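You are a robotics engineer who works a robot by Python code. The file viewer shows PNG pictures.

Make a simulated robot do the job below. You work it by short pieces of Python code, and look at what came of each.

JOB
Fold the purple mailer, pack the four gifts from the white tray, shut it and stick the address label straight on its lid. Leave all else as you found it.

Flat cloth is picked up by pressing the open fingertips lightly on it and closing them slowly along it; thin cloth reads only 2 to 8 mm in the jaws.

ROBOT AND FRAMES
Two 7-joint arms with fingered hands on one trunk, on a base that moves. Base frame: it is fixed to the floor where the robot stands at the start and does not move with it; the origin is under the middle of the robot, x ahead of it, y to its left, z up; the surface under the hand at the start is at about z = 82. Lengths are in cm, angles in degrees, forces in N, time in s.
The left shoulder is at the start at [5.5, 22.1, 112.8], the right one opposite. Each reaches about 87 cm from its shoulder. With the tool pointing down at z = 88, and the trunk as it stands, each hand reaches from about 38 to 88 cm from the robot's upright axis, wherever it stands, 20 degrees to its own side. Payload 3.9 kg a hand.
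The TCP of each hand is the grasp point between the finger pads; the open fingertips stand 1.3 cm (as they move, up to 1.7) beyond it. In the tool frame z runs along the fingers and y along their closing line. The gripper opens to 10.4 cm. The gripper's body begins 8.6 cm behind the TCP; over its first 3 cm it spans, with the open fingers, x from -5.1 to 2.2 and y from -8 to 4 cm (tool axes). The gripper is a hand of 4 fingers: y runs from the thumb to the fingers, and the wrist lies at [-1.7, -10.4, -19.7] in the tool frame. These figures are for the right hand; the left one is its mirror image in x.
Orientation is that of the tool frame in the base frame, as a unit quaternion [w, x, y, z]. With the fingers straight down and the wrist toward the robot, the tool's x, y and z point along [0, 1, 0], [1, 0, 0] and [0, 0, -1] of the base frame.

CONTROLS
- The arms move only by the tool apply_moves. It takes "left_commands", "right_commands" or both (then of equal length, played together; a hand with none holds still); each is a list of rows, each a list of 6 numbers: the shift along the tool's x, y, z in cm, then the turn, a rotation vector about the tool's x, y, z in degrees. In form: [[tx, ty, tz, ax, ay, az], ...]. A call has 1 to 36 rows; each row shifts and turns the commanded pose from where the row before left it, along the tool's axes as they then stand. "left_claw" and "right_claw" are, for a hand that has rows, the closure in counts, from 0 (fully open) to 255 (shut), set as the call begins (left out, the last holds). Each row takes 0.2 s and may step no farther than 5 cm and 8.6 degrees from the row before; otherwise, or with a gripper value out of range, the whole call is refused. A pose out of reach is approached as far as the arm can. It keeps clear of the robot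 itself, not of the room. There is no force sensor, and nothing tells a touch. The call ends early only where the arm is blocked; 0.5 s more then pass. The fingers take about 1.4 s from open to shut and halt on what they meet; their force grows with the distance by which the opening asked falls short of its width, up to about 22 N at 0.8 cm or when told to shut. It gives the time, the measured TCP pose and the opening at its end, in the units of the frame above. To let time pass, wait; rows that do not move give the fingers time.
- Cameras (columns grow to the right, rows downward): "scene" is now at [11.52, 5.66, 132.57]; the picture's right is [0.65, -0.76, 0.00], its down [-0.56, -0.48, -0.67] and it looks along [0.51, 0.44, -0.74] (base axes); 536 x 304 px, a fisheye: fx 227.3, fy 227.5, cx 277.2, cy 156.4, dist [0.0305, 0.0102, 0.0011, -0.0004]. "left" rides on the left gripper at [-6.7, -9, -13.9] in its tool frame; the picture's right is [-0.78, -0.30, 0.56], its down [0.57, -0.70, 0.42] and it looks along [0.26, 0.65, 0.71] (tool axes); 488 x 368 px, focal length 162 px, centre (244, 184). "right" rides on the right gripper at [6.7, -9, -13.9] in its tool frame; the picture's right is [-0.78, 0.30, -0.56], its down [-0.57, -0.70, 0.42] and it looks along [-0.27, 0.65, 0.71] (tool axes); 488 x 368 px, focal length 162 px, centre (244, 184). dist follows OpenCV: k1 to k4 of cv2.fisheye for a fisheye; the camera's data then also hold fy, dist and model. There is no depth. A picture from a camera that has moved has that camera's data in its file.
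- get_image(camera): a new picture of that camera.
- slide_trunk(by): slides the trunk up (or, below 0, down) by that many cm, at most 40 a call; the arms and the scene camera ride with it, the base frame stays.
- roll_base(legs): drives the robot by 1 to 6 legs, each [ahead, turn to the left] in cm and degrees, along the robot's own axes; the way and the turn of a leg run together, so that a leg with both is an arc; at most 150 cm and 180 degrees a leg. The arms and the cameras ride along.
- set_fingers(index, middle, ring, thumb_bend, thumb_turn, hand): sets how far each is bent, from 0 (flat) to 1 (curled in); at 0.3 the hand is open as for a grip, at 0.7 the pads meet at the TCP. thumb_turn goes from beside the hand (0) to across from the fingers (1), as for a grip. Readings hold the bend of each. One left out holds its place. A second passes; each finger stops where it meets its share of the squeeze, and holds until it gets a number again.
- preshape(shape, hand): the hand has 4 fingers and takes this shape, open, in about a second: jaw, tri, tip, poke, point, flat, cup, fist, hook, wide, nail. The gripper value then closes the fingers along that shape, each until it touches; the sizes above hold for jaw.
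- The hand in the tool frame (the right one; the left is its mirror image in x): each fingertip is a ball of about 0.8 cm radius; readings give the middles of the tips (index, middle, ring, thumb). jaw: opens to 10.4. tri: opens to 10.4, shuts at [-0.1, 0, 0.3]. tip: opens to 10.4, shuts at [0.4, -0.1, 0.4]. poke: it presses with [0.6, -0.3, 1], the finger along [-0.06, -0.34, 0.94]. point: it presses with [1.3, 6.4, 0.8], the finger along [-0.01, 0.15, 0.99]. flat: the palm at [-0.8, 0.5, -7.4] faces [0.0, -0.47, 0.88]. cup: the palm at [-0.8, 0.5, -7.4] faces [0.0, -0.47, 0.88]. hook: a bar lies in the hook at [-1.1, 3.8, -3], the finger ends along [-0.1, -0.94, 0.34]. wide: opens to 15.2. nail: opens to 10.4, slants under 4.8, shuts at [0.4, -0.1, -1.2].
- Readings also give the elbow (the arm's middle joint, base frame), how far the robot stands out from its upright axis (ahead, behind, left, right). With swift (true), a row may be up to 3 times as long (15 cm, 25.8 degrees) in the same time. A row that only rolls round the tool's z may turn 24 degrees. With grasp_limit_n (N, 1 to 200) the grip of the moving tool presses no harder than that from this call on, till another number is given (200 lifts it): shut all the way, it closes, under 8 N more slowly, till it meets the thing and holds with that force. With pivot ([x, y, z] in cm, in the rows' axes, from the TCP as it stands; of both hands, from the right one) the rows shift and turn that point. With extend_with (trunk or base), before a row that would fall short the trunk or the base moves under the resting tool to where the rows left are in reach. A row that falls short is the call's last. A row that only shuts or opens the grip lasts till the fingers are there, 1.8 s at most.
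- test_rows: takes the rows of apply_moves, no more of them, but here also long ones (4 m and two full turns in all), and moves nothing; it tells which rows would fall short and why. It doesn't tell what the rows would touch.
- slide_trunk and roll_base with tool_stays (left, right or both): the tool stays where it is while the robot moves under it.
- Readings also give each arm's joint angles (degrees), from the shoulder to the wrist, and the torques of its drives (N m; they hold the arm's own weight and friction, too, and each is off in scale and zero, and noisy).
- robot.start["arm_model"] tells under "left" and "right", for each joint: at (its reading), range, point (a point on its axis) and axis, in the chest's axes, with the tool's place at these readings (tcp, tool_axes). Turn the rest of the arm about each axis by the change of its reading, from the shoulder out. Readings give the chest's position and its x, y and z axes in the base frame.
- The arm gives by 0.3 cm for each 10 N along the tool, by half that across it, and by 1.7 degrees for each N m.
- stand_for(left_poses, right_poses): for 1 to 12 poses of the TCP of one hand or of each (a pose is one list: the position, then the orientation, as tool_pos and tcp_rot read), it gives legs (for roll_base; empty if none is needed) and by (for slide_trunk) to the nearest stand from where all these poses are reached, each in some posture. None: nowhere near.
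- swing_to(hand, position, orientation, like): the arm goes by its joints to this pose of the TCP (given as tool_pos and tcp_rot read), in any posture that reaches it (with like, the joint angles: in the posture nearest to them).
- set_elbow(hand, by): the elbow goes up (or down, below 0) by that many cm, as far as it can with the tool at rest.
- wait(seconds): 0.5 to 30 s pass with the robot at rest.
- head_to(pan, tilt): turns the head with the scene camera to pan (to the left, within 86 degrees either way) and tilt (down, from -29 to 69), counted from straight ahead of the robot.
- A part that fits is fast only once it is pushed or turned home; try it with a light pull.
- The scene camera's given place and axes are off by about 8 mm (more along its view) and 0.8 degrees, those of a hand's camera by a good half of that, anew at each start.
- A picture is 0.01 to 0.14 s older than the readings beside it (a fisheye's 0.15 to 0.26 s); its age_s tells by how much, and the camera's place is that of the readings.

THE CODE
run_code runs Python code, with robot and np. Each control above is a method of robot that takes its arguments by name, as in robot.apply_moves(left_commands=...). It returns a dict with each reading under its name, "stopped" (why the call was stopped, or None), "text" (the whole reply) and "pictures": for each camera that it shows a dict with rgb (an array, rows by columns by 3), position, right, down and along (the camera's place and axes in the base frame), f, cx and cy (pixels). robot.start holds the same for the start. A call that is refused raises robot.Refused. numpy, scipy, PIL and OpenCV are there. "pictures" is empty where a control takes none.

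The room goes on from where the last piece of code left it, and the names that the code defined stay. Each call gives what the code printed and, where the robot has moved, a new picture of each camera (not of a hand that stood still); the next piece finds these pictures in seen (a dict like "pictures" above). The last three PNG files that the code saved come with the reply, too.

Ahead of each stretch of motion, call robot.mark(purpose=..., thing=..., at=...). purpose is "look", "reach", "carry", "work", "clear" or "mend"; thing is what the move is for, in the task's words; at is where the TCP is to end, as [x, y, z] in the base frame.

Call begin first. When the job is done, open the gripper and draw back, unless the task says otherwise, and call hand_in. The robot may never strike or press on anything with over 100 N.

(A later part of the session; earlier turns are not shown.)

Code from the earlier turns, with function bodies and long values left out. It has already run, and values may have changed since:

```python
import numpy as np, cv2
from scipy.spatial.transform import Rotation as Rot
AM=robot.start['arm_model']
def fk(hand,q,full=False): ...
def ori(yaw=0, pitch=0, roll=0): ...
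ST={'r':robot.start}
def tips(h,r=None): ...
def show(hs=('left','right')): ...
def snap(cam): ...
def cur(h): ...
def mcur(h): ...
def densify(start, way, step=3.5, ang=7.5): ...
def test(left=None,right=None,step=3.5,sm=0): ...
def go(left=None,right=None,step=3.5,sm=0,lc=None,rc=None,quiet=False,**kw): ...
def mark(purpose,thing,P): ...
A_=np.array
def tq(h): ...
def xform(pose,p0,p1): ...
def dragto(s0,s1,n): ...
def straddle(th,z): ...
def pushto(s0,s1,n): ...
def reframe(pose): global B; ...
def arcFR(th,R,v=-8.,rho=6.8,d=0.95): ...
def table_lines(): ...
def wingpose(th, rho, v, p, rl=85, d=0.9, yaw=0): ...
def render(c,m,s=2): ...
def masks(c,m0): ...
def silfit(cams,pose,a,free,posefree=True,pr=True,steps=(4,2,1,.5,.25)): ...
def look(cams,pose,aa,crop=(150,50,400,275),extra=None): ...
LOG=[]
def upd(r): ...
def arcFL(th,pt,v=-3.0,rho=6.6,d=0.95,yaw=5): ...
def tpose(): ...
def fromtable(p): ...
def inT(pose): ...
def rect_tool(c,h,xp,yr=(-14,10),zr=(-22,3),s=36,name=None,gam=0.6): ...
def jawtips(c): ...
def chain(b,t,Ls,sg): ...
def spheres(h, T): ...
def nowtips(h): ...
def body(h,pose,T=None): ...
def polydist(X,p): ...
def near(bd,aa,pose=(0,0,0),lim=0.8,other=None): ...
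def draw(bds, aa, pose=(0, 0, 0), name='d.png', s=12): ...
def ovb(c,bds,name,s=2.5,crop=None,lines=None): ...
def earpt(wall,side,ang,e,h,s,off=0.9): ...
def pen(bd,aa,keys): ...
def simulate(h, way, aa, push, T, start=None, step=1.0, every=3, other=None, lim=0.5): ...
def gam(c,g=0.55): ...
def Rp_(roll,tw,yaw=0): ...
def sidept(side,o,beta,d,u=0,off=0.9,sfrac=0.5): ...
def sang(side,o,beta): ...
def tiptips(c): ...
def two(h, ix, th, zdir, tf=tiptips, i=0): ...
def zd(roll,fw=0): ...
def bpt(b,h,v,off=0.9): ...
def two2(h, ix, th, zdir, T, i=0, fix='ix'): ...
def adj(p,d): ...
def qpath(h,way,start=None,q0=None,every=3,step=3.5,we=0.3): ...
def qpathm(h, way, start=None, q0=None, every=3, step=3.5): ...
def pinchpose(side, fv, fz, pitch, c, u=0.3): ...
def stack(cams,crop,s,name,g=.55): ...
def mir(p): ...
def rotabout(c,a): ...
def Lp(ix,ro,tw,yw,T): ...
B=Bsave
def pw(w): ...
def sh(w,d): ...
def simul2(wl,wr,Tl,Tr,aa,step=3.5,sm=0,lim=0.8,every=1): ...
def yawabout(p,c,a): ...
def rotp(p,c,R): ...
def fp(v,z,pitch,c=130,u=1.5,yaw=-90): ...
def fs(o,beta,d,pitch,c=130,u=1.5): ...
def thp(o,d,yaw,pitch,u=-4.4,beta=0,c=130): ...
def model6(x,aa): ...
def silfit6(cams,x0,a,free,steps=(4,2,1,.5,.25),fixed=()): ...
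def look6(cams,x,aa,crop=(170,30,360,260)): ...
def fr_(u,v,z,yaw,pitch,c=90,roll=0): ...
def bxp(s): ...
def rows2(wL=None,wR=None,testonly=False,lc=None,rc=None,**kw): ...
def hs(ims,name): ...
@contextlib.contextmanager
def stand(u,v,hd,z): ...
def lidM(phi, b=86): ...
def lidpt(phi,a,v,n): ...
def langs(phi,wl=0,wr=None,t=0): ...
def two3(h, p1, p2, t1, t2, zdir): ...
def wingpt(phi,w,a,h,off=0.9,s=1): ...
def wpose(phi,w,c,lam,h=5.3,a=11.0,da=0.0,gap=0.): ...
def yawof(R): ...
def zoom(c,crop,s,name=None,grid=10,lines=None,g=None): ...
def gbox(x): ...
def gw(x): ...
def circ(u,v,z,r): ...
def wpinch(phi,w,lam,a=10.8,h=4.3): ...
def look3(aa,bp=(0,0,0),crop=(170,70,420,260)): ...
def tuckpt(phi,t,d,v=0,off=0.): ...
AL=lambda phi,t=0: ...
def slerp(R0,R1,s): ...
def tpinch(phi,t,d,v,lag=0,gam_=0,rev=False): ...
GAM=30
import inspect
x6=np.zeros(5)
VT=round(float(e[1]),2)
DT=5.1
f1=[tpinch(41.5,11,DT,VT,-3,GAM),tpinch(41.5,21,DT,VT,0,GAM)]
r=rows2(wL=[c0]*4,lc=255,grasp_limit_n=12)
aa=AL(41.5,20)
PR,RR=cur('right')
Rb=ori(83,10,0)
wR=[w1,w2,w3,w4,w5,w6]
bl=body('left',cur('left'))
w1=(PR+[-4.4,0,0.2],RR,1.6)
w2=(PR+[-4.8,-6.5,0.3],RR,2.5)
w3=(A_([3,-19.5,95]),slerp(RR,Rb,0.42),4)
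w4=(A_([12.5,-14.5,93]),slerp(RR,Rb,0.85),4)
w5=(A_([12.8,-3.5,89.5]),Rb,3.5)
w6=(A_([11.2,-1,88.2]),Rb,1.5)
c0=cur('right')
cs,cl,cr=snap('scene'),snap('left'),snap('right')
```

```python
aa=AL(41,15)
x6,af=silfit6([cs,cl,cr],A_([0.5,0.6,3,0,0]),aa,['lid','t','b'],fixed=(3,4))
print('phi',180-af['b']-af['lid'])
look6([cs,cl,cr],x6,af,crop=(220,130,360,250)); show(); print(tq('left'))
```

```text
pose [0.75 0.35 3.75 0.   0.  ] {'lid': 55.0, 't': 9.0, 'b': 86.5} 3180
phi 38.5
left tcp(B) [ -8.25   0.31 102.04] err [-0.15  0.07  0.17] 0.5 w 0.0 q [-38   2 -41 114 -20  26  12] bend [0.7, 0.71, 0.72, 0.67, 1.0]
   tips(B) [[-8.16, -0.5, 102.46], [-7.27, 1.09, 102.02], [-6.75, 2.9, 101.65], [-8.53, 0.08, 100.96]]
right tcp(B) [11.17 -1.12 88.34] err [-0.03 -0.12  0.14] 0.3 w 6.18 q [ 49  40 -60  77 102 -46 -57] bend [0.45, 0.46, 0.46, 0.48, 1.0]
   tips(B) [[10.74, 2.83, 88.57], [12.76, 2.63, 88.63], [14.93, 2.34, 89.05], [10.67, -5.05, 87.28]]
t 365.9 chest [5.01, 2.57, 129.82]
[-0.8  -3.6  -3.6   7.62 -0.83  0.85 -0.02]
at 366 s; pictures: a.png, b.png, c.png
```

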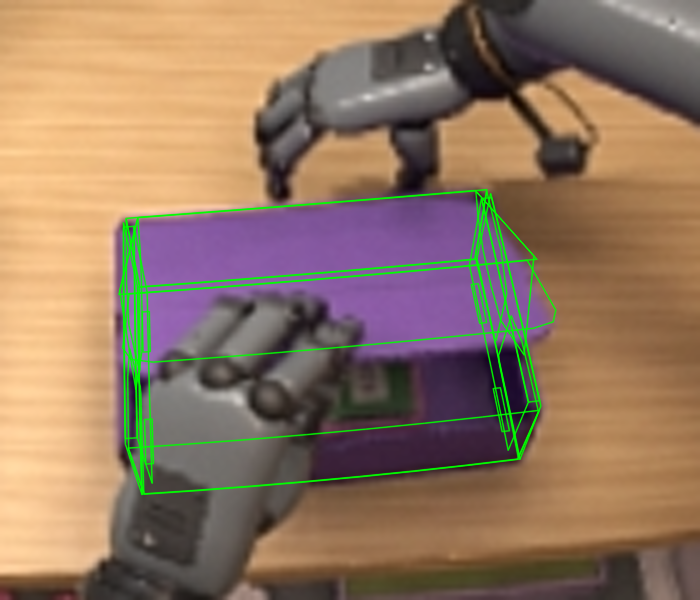

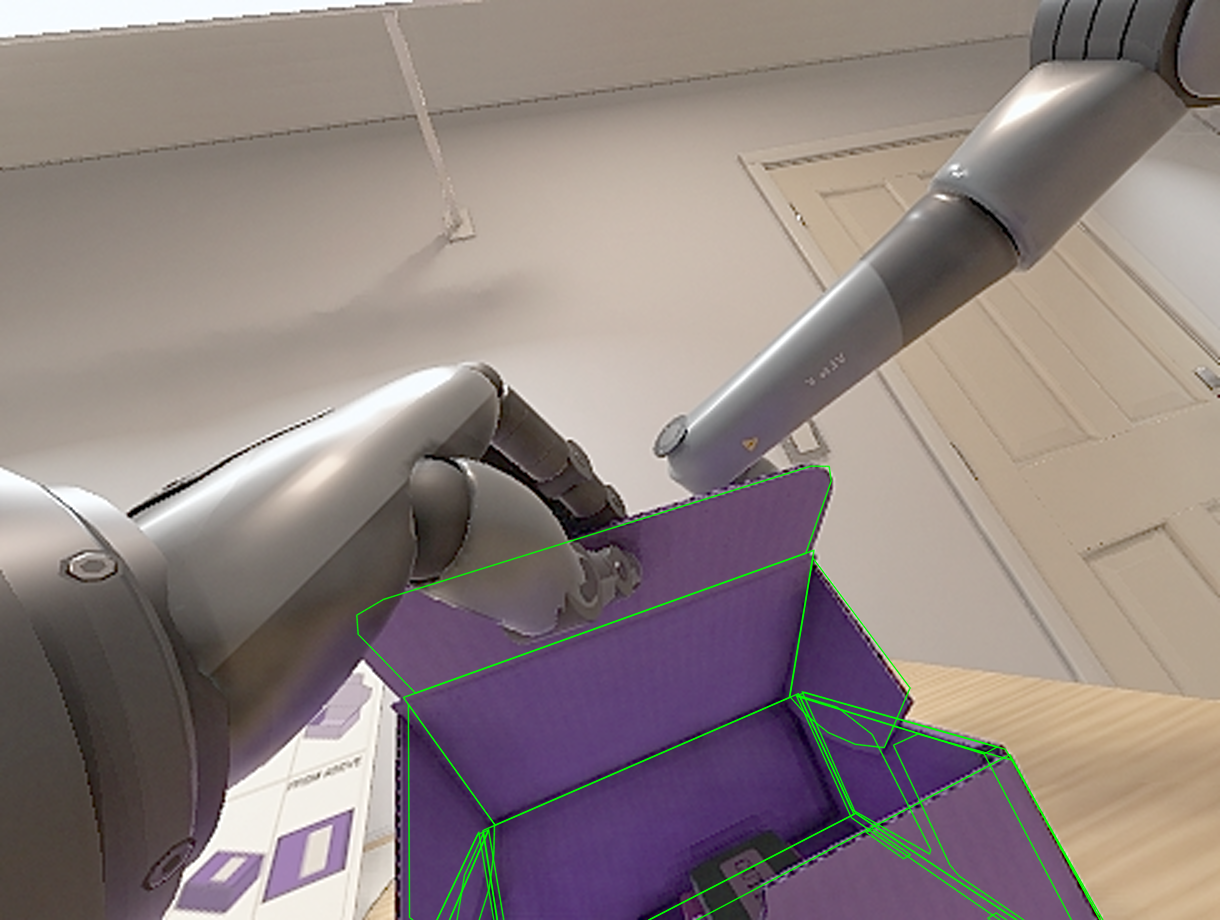

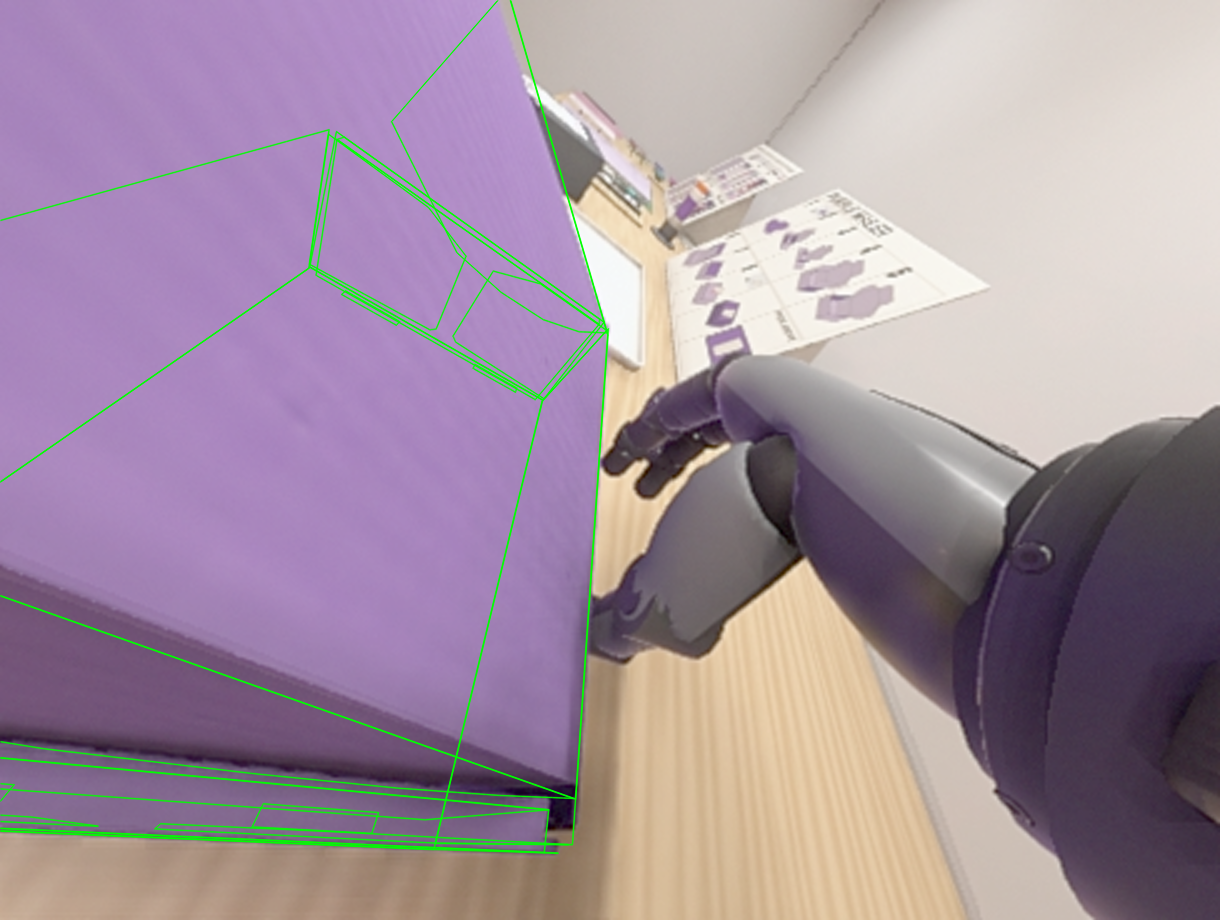

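```python
def ontuck(P,x,aa):
    m=model6(x,aa)['t']; o=(m[0]+m[1])/2; V=(m[1]-m[0]); V/=np.linalg.norm(V); D=m[2]-m[1]; D/=np.linalg.norm(D); O=np.cross(D,V)
    return ((A_(P)-o)@np.c_[D,V,O]).round(2)
print(ontuck(B.l(tips('left')),x6,af)); 
Pm,Rm=mcur('left'); print(ontuck(Pm+0.35*Rm[:,2],x6,af))
seqF=((41.5,32,2),(41,47,15),(40,61,24),(39,73,33))
for DTx in (5.1,):
    fo=[tpinch(ph,t,DTx,VT,lag,GAM) for ph,t,lag in seqF]
    for f,(ph,t,lag) in zip(fo,seqF): print(f[0].round(1),near(body('left',f),AL(ph,t),lim=0.6))
    test(left=fo,step=1.0); qpathm('left',fo,every=2,step=1.0)
```

```text
[[ 6.16 -0.26 -0.06]
 [ 5.08  1.27 -0.17]
 [ 4.34  3.04 -0.16]
 [ 5.71  0.33  1.4 ]]
[5.69 0.35 0.28]
[ -8.4   0.2 100.9] {'t': (-0.8, 'ring3')}
[-8.5  0.2 99.4] {'t': (-0.7, 'ring3')}
[-8.4  0.2 97.9] {'t': (-0.8, 'mid3')}
[-8.   0.2 96.6] {'t': (-0.8, 'mid3')}
8 rows: every row is in reach
left fingertips at the last pose, as now bent (base frame): [[43.7, 16.5, 97.2], [43.9, 18.3, 97.1], [43.8, 20.3, 97.0], [43.6, 17.2, 95.7]]
   0 [-37   1 -40 109 -19  34   9] 0.0
   2 [-34   1 -38 102 -17  43   6] 0.0
   4 [-31   1 -37  96 -16  51   4] 0.0
   6 [-26   0 -36  88 -14  59   1] 0.0
   7 [-24   0 -36  85 -14  62   0] 0.0
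at 366 s; pictures: scene
```

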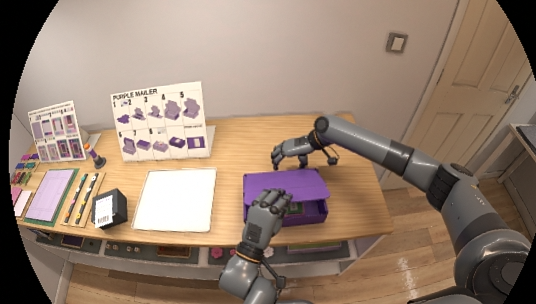

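```python
DT=5.4
fa=[tpinch(40,33,DT,VT,3,GAM),tpinch(40.5,47,DT,VT,14,GAM)]
c0=cur('right'); Rb2=ori(84.5,10,0); pb=(A_([10.0,-1,88.2]),Rb2)
wL=densify(cur('left'),[fa[0]],0.45,3)+densify(fa[0],[fa[1]],0.6); n1=len(densify(cur('left'),[fa[0]],0.45,3))
wR=[(c0[0]+(pb[0]-c0[0])*min(1,(i+1)/n1),slerp(c0[1],pb[1],min(1,(i+1)/n1))) for i in range(len(wL))]
print(n1,len(wL))
mark('work','tuck flap of the purple mailer',fa[-1][0])
rows2(wL,wR); print(tq('left'))
cs,cl,cr=snap('scene'),snap('left'),snap('right')
x6,af=silfit6([cs,cl,cr],A_([0.1,0.3,0,0,0]),AL(40.5,47),['lid','t','b'],fixed=(3,4))
print('phi',180-af['b']-af['lid']); print(ontuck(B.l(tips('left')),x6,af))
look6([cs,cl,cr],x6,af,crop=(220,130,360,250))
```

```text
4 6
left tcp(B) [-9.68  0.52 99.76] err [-0.8   0.28  0.55] 0.2 w 0.0 q [-32   5 -40 103 -11  46   1] bend [0.7, 0.71, 0.71, 0.68, 1.0]
   tips(B) [[-9.6, -0.35, 100.31], [-8.72, 1.21, 99.96], [-8.12, 3.11, 99.72], [-9.72, 0.36, 98.93]]
right tcp(B) [10.   -1.11 88.5 ] err [-0.   -0.11  0.3 ] 0.6 w 5.88 q [ 50  41 -61  79 104 -47 -58] bend [0.47, 0.48, 0.46, 0.48, 1.0]
   tips(B) [[9.28, 2.8, 88.81], [11.4, 2.51, 88.77], [13.63, 2.49, 89.2], [10.17, -4.86, 87.59]]
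t 367.6 chest [4.97, 2.48, 129.67]
[ 1.13 -3.49 -0.73  4.85 -0.04 -1.74 -0.4 ]
pose [0.35 0.49 2.1  0.   0.  ] {'lid': 63.5, 't': 1.0, 'b': 86.0} 2451
phi 30.5
[[ 5.87 -0.47  0.21]
 [ 4.88  1.05  0.05]
 [ 4.18  2.93 -0.07]
 [ 5.26  0.24  1.45]]
at 368 s; pictures: scene, right, left, a.png, b.png, c.png
```

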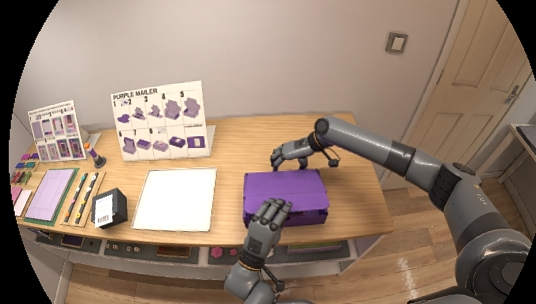

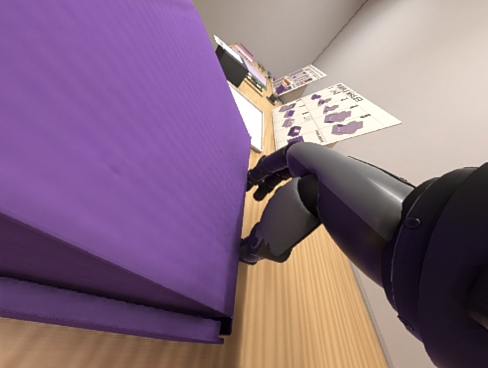

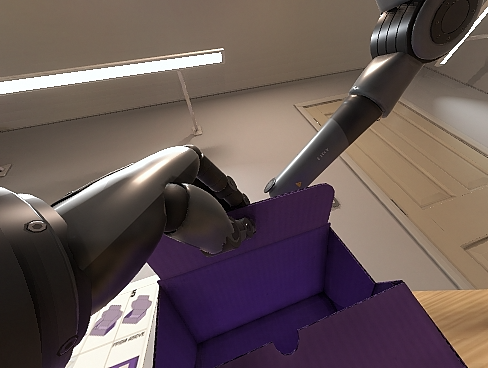

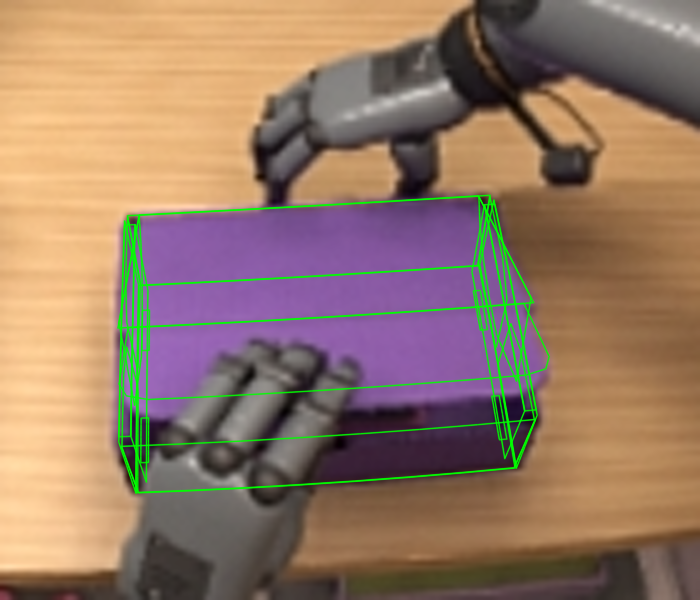

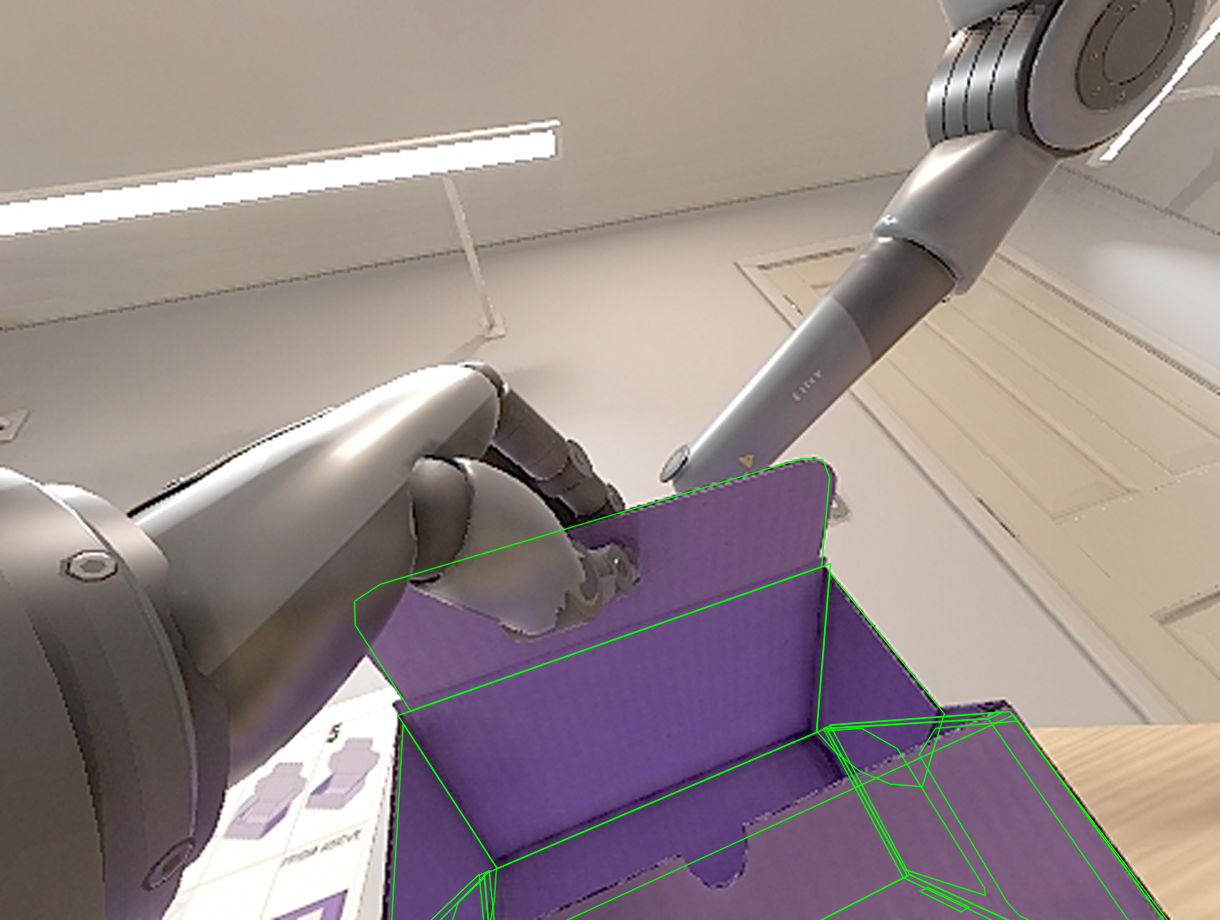

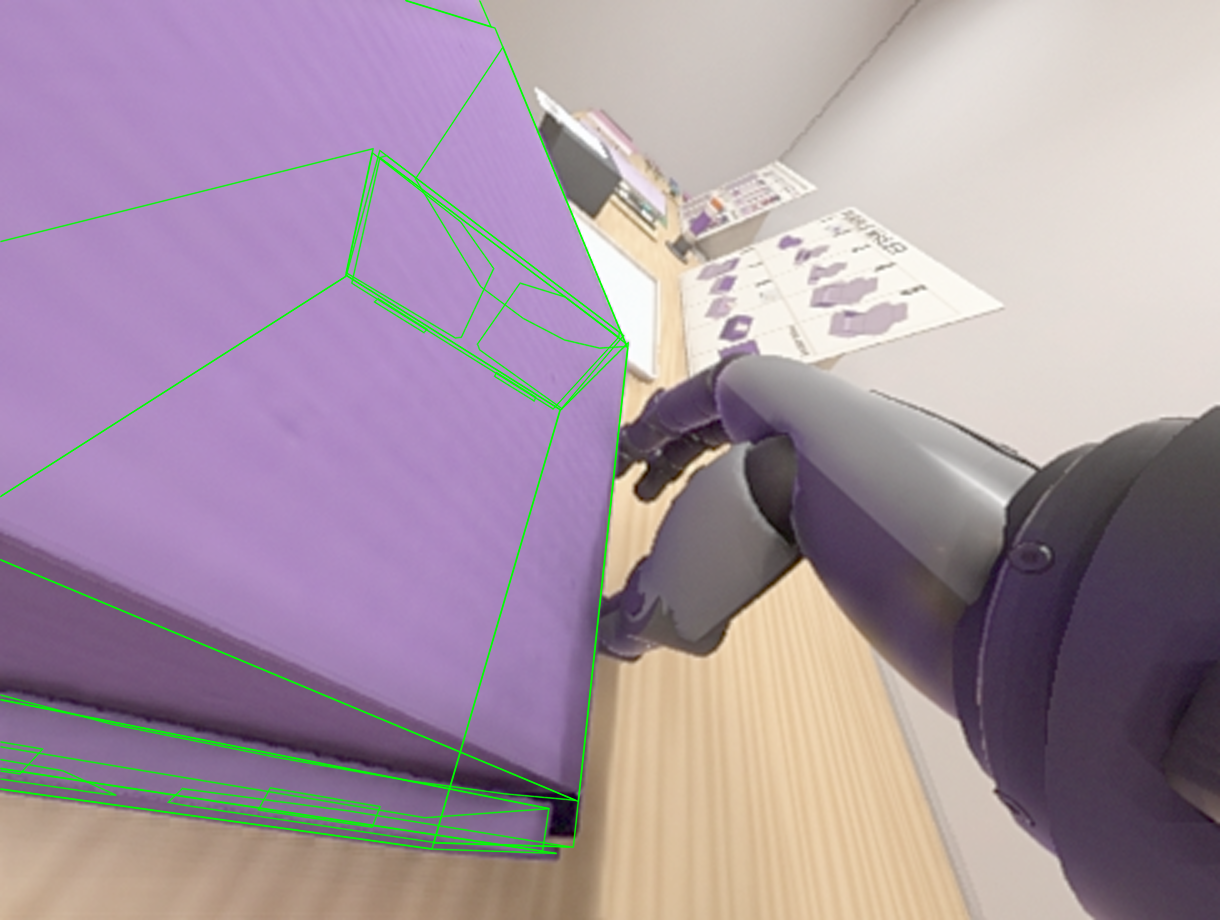

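```python
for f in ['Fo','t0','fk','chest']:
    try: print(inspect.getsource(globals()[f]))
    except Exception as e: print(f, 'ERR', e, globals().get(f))
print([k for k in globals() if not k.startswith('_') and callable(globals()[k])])
for l in LOG[-8:]: print(l['clock'],np.round(l['left_joint angles']).astype(int),l['left_joint torques'],l['right_joint torques'])
print(len(LOG))
```

```text
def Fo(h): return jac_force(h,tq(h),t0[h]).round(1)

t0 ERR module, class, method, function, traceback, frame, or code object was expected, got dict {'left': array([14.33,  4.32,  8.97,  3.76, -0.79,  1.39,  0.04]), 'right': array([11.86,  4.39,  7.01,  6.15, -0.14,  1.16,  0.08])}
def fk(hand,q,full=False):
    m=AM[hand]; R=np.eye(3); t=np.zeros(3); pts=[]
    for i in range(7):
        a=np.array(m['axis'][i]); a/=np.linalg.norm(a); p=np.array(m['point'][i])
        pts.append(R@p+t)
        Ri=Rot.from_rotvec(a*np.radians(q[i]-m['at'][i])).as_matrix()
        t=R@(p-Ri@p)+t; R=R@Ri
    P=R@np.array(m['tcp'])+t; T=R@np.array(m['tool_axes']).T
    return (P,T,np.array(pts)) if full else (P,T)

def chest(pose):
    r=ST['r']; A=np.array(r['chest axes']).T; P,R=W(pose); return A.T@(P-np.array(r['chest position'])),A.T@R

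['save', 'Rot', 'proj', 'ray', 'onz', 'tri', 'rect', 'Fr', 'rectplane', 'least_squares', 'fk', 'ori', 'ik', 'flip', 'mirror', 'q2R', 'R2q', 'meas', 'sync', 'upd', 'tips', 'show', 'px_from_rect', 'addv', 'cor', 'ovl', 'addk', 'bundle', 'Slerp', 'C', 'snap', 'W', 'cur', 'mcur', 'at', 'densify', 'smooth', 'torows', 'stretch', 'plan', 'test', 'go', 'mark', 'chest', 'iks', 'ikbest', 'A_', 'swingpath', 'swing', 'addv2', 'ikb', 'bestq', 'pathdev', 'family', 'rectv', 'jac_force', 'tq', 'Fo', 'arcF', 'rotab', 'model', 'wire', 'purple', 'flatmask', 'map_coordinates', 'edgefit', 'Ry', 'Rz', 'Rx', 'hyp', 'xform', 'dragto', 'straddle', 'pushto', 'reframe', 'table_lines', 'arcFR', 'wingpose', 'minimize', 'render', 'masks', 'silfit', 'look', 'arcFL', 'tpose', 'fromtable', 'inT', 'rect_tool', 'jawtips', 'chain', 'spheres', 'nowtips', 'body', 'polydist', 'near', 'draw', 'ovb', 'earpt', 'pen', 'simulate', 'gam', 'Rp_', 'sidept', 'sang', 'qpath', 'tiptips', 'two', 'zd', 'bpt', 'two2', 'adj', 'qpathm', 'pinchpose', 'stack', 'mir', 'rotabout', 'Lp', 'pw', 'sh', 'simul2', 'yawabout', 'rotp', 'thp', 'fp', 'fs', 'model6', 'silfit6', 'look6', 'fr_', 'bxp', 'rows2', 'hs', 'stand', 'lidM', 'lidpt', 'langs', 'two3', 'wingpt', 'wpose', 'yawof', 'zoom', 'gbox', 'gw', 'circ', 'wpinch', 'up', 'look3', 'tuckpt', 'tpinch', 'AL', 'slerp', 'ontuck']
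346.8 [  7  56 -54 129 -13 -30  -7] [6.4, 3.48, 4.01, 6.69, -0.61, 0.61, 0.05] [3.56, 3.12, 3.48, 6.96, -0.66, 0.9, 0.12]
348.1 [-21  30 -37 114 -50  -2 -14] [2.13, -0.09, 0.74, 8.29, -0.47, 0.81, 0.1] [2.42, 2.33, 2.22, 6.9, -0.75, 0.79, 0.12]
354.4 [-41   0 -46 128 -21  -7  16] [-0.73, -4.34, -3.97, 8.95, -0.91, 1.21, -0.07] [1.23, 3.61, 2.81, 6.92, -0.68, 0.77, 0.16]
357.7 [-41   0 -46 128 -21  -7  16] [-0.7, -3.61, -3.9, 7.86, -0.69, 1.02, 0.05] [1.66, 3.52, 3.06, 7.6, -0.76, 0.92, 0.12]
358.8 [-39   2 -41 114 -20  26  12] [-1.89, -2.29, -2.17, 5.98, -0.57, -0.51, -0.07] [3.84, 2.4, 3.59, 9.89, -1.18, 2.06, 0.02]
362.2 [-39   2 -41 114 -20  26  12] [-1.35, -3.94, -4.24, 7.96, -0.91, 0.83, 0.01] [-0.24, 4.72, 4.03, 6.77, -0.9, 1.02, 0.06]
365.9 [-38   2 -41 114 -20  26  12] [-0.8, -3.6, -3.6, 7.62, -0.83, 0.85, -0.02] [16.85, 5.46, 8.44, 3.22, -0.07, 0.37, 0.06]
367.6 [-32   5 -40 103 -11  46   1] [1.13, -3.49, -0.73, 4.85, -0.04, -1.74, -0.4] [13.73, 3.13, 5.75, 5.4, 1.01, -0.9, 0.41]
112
at 368 s; pictures: none, as the robot has not moved
```

```python
def axes_pts(h,q):
    m=AM[h]; R=np.eye(3); t=np.zeros(3); out=[]; Rs=[]
    for i in range(7):
        a=np.array(m['axis'][i]); a=a/np.linalg.norm(a); p=np.array(m['point'][i]); out.append((R@p+t,R@a))
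        Ri=Rot.from_rotvec(a*np.radians(q[i]-m['at'][i])).as_matrix(); t=R@(p-Ri@p)+t; R=R@Ri; Rs.append((R.copy(),t.copy()))
    return out,Rs
def greg(h,q):
    ap,Rs=axes_pts(h,q); g=A_([0,0,1.]); Y=np.zeros((7,28+7))
    for j,(p,a) in enumerate(ap):
        for k in range(j,7):
            R,t=Rs[k]; pk=ap[k][0]
            Y[j,4*k]=a@np.cross((pk-p)/100,g)
            for c in range(3): Y[j,4*k+1+c]=a@np.cross(R[:,c]*0.1,g)
        Y[j,28+j]=1
    return Y
GM={}
for h in ('left','right'):
    Q=A_([l[h+'_joint angles'] for l in LOG]); Tq=A_([l[h+'_joint torques'] for l in LOG]); Y=A_([greg(h,q) for q in Q])
    GM[h]=[]
    for j in range(7):
        X=Y[:,j]; y=Tq[:,j]; w=np.ones(len(y))
        for it in range(30):
            th=np.linalg.solve(X.T@(X*w[:,None])+1e-4*np.eye(35),X.T@(w*y)); e=y-X@th; s=1.48*np.median(np.abs(e)); w=1/(1+(e/(1.5*s))**2)
        GM[h].append((th,s))
    print(h,[round(s,2) for _,s in GM[h]])
def wrench(h,l=None,off=(0,0,.35),mom=0.3):
    l=l or LOG[-1]; q=l[h+'_joint angles']; Y=greg(h,q); e=A_([l[h+'_joint torques'][j]-Y[j]@GM[h][j][0] for j in range(7)]); s=A_([GM[h][j][1] for j in range(7)])+0.05*np.abs(e)
    ap,_=axes_pts(h,q); P,T=fk(h,q); P=P+T@A_(off); J=A_([np.r_[np.cross(a,(P-p)/100),a] for p,a in ap])
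    Jw=np.vstack([J/s[:,None],np.c_[np.zeros((3,3)),np.eye(3)/mom]]); x=np.linalg.lstsq(Jw,np.r_[e/s,0,0,0],rcond=None)[0]; C_=np.sqrt(np.diag(np.linalg.inv(Jw.T@Jw)))
    A=B.R.T@A_(l['chest axes']).T
    return (A@x[:3]).round(1),(A@x[3:]*100).round(0),C_.round(2)
for l in LOG[-6:]: print(l['clock'],'L',wrench('left',l)[:2],'R',wrench('right',l)[:2])
print(wrench('left'))
```

```text
left [np.float64(2.29), np.float64(0.85), np.float64(0.79), np.float64(1.31), np.float64(0.39), np.float64(0.21), np.float64(0.08)]
right [np.float64(0.62), np.float64(0.46), np.float64(0.81), np.float64(0.59), np.float64(0.23), np.float64(0.19), np.float64(0.11)]
354.4 L (array([-2.7,  3.6,  2.9]), array([16., 24.,  1.])) R (array([-0.9, -1.5, -0.3]), array([10.,  2., 11.]))
357.7 L (array([-4.8,  4.1,  2.3]), array([ 3., 26.,  1.])) R (array([-0.8, -1.4,  0.7]), array([ 6.,  6., 11.]))
358.8 L (array([ 6.5, -2.4, -5.3]), array([-6., 15., -3.])) R (array([0.4, 0.1, 4.8]), array([11.,  2.,  7.]))
362.2 L (array([ 5.6, -4.5,  0.1]), array([-0.,  7.,  4.])) R (array([-1.6, -1.3,  1.5]), array([ 3., -0., -3.]))
365.9 L (array([ 4.7, -3. , -0.3]), array([-1.,  5.,  3.])) R (array([-3.4, -2.2, 24.1]), array([-72.,  -3.,  44.]))
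367.6 L (array([16.6, -6. , -7.6]), array([-6., -0.,  6.])) R (array([-10.1,  -1. ,  23.3]), array([-62.,  -5.,  34.]))
(array([16.6, -6. , -7.6]), array([-6., -0.,  6.]), array([3.04, 2.01, 1.67, 0.2 , 0.26, 0.26]))
at 368 s; pictures: none, as the robot has not moved
```

```python
for l in LOG[-5:]: print(l['clock'],l['left_fingertips'],l['right_fingertips'])
print(AM['left']['range'])
def ppose(r,ang,pit,g=GAM,v=None):
    o=lidM(0)[0]; a=np.radians(ang); pos=o+A_([-r*np.cos(a),VT if v is None else v,r*np.sin(a)]); R=ori(0,pit)@Rot.from_euler('y',g,degrees=True).as_matrix().T
    return pos-0.35*R[:,2],R
def rang(P,x=(0,0)):
    d=A_(P)-lidM(0)[0]-[x[0],0,0]; return round(float(np.hypot(d[0],d[2])),2),round(float(np.degrees(np.arctan2(d[2],-d[0]))),1)
def solve(r,ang,d=5.3):
    t=np.degrees(np.arccos(np.clip((r*r-15.35**2-d*d)/(2*15.35*d),-1,1))); return round(ang+np.degrees(np.arcsin(d*np.sin(np.radians(t))/r)),1),round(t,1)
c=cur('left'); m=mcur('left'); print(rang(c[0]+.35*c[1][:,2]),rang(m[0]+.35*m[1][:,2]))
w=[ppose(19.35,27.5,92),ppose(19.3,26.5,101),ppose(18.3,24.5,105),ppose(17.2,21.5,105)]
for p,(r_,a_) in zip(w,((19.35,27.5),(19.3,26.5),(18.3,24.5),(17.2,21.5))):
    ph,t=solve(r_+.3,a_); print(ph,t,p[0].round(1),near(body('left',p),AL(ph,t),lim=1.5))
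test(left=w,step=1.0); qpathm('left',w,every=1,step=1.0)
```

```text
357.7 [[-0.73, 0.31, 0.39], [1.11, 0.39, 0.33], [2.93, 0.4, 0.04], [-0.03, -1.07, 0.25]] [[0.8, 0.85, 0.22], [-1.08, 1.14, 0.26], [-3.16, 1.93, -0.11], [0.17, -0.51, 0.08]]
358.8 [[-0.72, 0.46, 0.37], [1.11, 0.39, 0.33], [3.06, 0.33, -0.05], [-0.09, -1.06, 0.22]] [[0.8, 0.85, 0.22], [-1.08, 1.14, 0.26], [-3.16, 1.93, -0.11], [0.21, -0.59, 0.16]]
362.2 [[-0.72, 0.46, 0.37], [1.14, 0.33, 0.4], [3.02, 0.17, 0.03], [-0.09, -1.06, 0.22]] [[0.98, 3.19, 0.39], [-1.14, 3.23, 0.34], [-3.21, 3.33, -0.06], [0.07, -3.27, 0.26]]
365.9 [[-0.73, 0.42, 0.34], [1.14, 0.33, 0.4], [3.02, 0.17, 0.03], [-0.14, -1.11, 0.22]] [[0.91, 3.85, 0.45], [-1.12, 3.91, 0.41], [-3.31, 3.96, 0.0], [0.03, -4.08, 0.35]]
367.6 [[-0.75, 0.55, 0.44], [1.06, 0.33, 0.45], [3.02, 0.17, 0.03], [-0.1, -0.83, 0.14]] [[1.05, 3.83, 0.36], [-1.09, 3.71, 0.39], [-3.31, 3.96, 0.0], [-0.5, -3.83, 0.25]]
[[-66.0, 170.0], [-23.0, 147.0], [-147.0, 147.0], [2.0, 144.0], [-164.0, 164.0], [-115.0, 115.0], [-172.0, 172.0]]
(19.44, 28.8) (20.4, 29.1)
37.7 41.2 [-9.   0.2 98.7] {'t': (-0.9, 'ring3')}
37.0 42.2 [-9.1  0.2 98.4] {'t': (-0.8, 'ring3')}
38.7 59.6 [-8.5  0.2 97.3] {'t': (-0.8, 'mid3')}
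38.5 74.8 [-7.8  0.2 96. ] {'t': (-0.8, 'ring3')}
8 rows: every row is in reach
left fingertips at the last pose, as now bent (base frame): [[43.7, 16.5, 96.7], [43.9, 18.3, 96.9], [43.8, 20.3, 96.8], [43.9, 17.3, 95.4]]
   0 [-28   4 -40  96 -10  53  -1] 0.0
   1 [-25   4 -39  92 -10  59  -3] 0.0
   2 [-23   4 -39  87 -10  65  -5] 0.0
   3 [-20   4 -39  83 -10  71  -7] 0.0
   4 [-17   3 -39  79 -10  74  -8] 0.0
   5 [-15   3 -39  76  -9  77  -9] 0.0
   6 [-14   2 -38  74  -9  78  -9] 0.0
   7 [-13   2 -38  71  -8  79  -9] 0.0
at 368 s; pictures: scene
```

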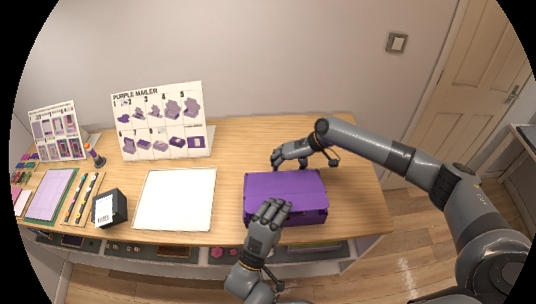

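```python
w=[ppose(19.4,28,92),ppose(19.3,27,102)]
mark('work','tuck flap of the purple mailer',w[-1][0])
wL=densify(cur('left'),w,1.0,4.0)
rows2(wL,lc=255,grasp_limit_n=22); print(tq('left'),wrench('left')[:2],ST['r']['left_fingertips'],ST['r']['right_fingertips'])
m=mcur('left'); ra=rang(m[0]+.35*m[1][:,2],(0.3,0)); print(ra,solve(*ra))
cs,cl,cr=snap('scene'),snap('left'),snap('right')
ph,t=solve(*ra)
x6,af=silfit6([cs,cl,cr],A_([0.3,0.4,1.5,0,0]),AL(ph,t),['lid','t'],fixed=(3,4))
print('phi',180-af['b']-af['lid']); print(ontuck(B.l(tips('left')),x6,af))
look6([cs,cl,cr],x6,af,crop=(220,130,360,250))
```

```text
left tcp(B) [-9.8   0.67 98.79] err [-0.76  0.44  0.28] 0.4 w 0.0 q [-17  11 -45  86  -1  70 -13] bend [0.7, 0.71, 0.72, 0.68, 1.0]
   tips(B) [[-9.87, -0.14, 99.42], [-8.99, 1.44, 99.2], [-8.38, 3.23, 99.2], [-9.53, 0.48, 97.98]]
t 369.3 chest [4.87, 2.51, 129.53]
[ 4.09 -4.17  1.73  5.96  0.46 -1.46 -0.39] (array([19. , -5.1, -1.1]), array([-9.,  1., -1.])) [[-0.68, 0.63, 0.46], [1.1, 0.24, 0.37], [2.95, 0.12, -0.02], [-0.12, -0.85, 0.17]] [[1.05, 3.83, 0.36], [-1.07, 3.91, 0.32], [-3.31, 3.96, 0.0], [-0.35, -3.86, 0.3]]
(20.38, 26.3) (np.float64(31.7), np.float64(21.3))
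pose [0.55 0.34 1.5  0.   0.  ] {'lid': 62.3, 't': 13.3} 2669
phi 31.700000000000003
[[ 6.02 -0.21  0.38]
 [ 5.07  1.35  0.29]
 [ 4.45  3.13  0.09]
 [ 5.23  0.41  1.63]]
at 369 s; pictures: scene, right, left, a.png, b.png, c.png
```

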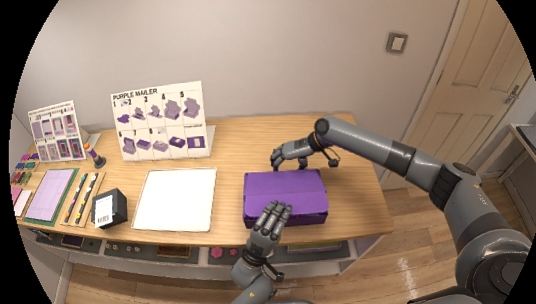

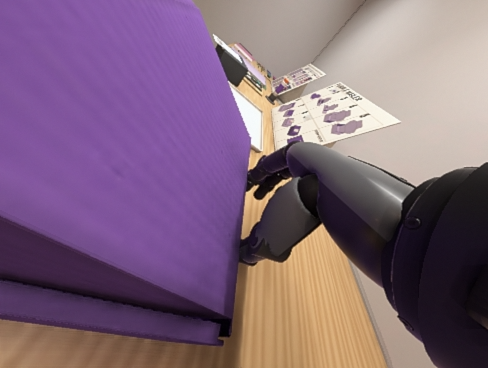

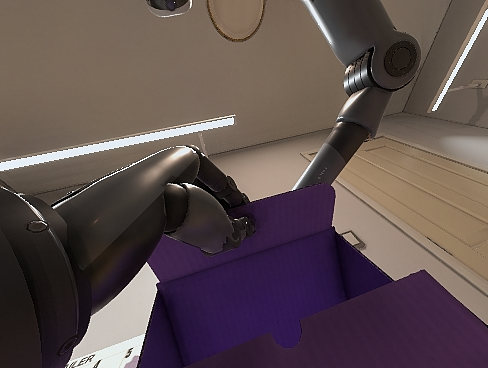

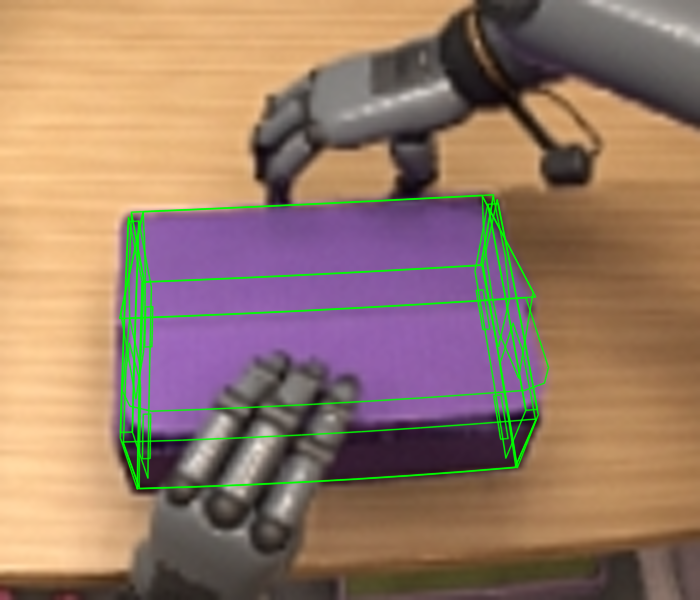

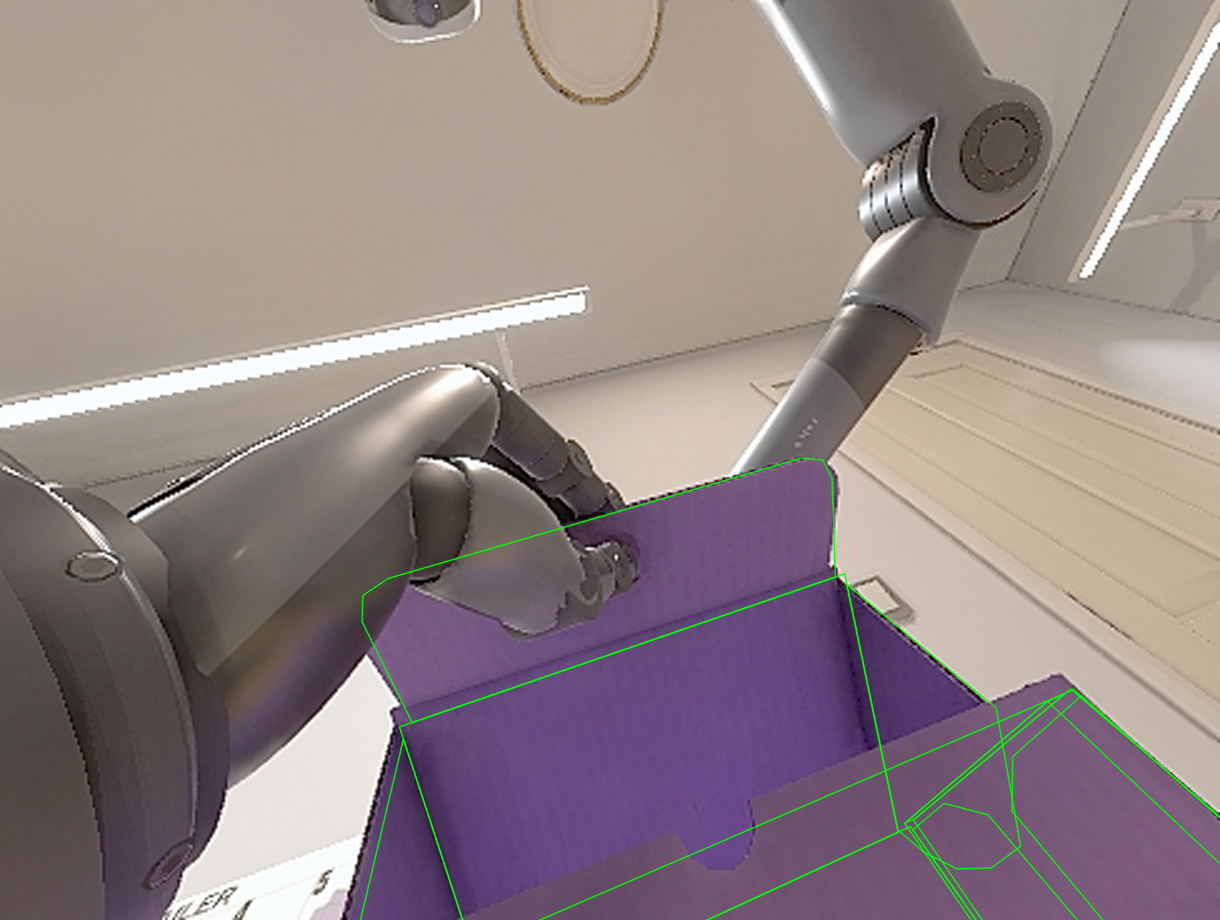

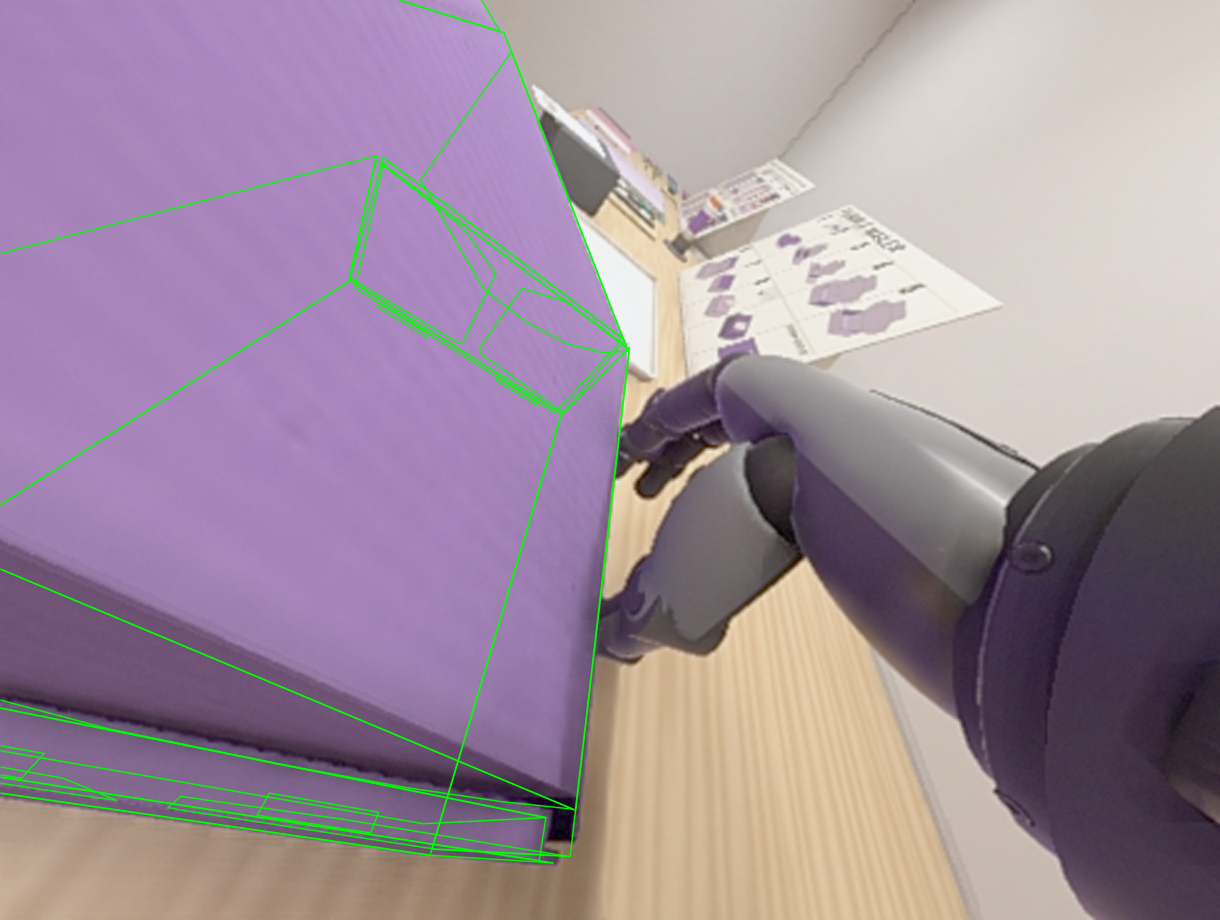

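```python
reframe((0.4,0.35,1.5)); x6=np.zeros(5)
c=cur('left'); VT=float((c[0]+.35*c[1][:,2])[1]); GAM=31.5; print(VT,rang(c[0]+.35*c[1][:,2]))
seq=((18.5,26.2,110),(17.2,25.5,113))
w=[ppose(*s,g=GAM) for s in seq]
for p,(r_,a_,_) in zip(w,seq):
    ph,t=solve(r_+.8,a_); pa=adj(p,0.8*A_([-.9,0,.44])); print(ph,t,p[0].round(1),near(body('left',pa),AL(ph,t),lim=2.5),near(body('left',p),AL(ph,t),lim=2.5))
test(left=w,step=0.6); qpathm('left',w,every=1,step=0.6)
print(B.l(A_(ST['r']['left_elbow'])) if 'left_elbow' in ST['r'] else list(ST['r'].keys()))
```

```text
-0.05071639293767646 (19.66, 26.5)
38.0 48.0 [-8.4  0.1 97.9] {'t': (-0.6, 'ring3')} {'t': (-0.8, 'ix3'), 'table': (1.9, 'wrist')}
41.4 68.3 [-7.3  0.1 97.1] {'t': (-0.9, 'ring3'), 'table': (0.6, 'wrist')} {'f': (1.9, 'th1'), 't': (-0.9, 'ring3'), 'table': (-0.2, 'wrist')}
5 rows: every row is in reach
left fingertips at the last pose, as now bent (base frame): [[44.5, 16.9, 97.9], [44.7, 18.7, 97.9], [44.6, 20.6, 98.0], [44.8, 17.8, 96.6]]
   0 [-12   9 -45  80  -1  75 -15] 0.0
   1 [ -8   8 -45  75  -1  80 -16] 0.0
   2 [ -7   8 -45  72  -1  82 -16] 0.0
   3 [ -5   7 -45  70   0  83 -17] 0.0
   4 [ -4   7 -45  68   0  85 -17] 0.0
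[-49.82  28.16 101.71]
at 369 s; pictures: scene
```

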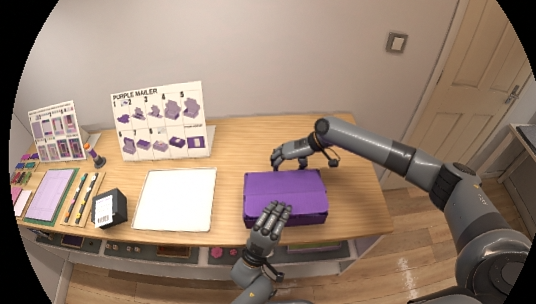

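```python
seq=((18.7,26.6,106),(17.3,26.0,105))
w=[ppose(*s,g=GAM) for s in seq]
print(near(body('left',mcur('left')),AL(32,25),lim=5))
for p,(r_,a_,_) in zip(w,seq):
    ph,t=solve(r_+.8,a_); print(ph,t,p[0].round(1),near(body('left',p),AL(ph,t),lim=4))
ok=all(near(body('left',p),AL(40,60),lim=9)['table'][0]>1.8 for p in w)
if ok:
    mark('work','tuck flap of the purple mailer',w[-1][0])
    rows2(densify(cur('left'),w,0.4,3.0)); print(tq('left'),wrench('left')[:2],ST['r']['left_fingertips'],ST['r']['right_fingertips'])
    m=mcur('left'); ra=rang(m[0]+.35*m[1][:,2]); print(ra,solve(*ra))
    cs,cl,cr=snap('scene'),snap('left'),snap('right'); ph,t=solve(*ra)
    x6,af=silfit6([cs,cr],A_([0.1,0,0,0,0]),AL(ph,t),['lid','t'],fixed=(3,4))
    print('phi',180-af['b']-af['lid']); print(ontuck(B.l(tips('left')),x6,af))
    look6([cs,cl,cr],x6,af,crop=(220,130,360,250))
```

```text
{'lid': (3.4, 'ring3'), 't': (-0.3, 'th3')}
37.5 44.3 [-8.5  0.1 98.1] {'f': (4.0, 'th1'), 'lid': (2.5, 'ring3'), 't': (-0.8, 'mid3'), 'table': (3.2, 'wrist')}
41.6 66.9 [-7.4  0.1 97.3] {'f': (2.7, 'th1'), 'lid': (2.7, 'ring3'), 't': (-0.9, 'ix3'), 'table': (2.1, 'wrist')}
left tcp(B) [-8.05  0.53 97.85] err [-0.67  0.4   0.53] 0.8 w 0.0 q [ -8  14 -50  80   8  75 -19] bend [0.72, 0.71, 0.7, 0.68, 1.0]
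   tips(B) [[-8.16, -0.22, 97.85], [-7.23, 1.27, 98.48], [-6.56, 2.98, 98.93], [-7.39, 0.41, 96.82]]
t 371.3 chest [4.89, 2.51, 129.54]
[ 4.57 -2.    2.11  4.18  0.86 -1.72  0.02] (array([17.7, -5. , -2.6]), array([-25.,  21., -29.])) [[-0.69, 0.03, 0.3], [1.13, 0.38, 0.44], [2.99, 0.63, 0.2], [0.08, -1.17, 0.37]] [[1.05, 3.83, 0.36], [-1.07, 3.91, 0.32], [-3.31, 3.96, 0.0], [-0.4, -3.91, 0.24]]
(18.14, 26.6) (np.float64(42.1), np.float64(66.3))
pose [ 0.16 -0.06  0.    0.    0.  ] {'lid': 51.9, 't': 74.3} 1500
phi 42.1
[[ 5.76 -0.15 -0.97]
 [ 4.64  1.33 -1.  ]
 [ 3.84  3.04 -1.03]
 [ 5.66  0.47  0.31]]
at 371 s; pictures: scene, left, a.png, b.png, c.png
```

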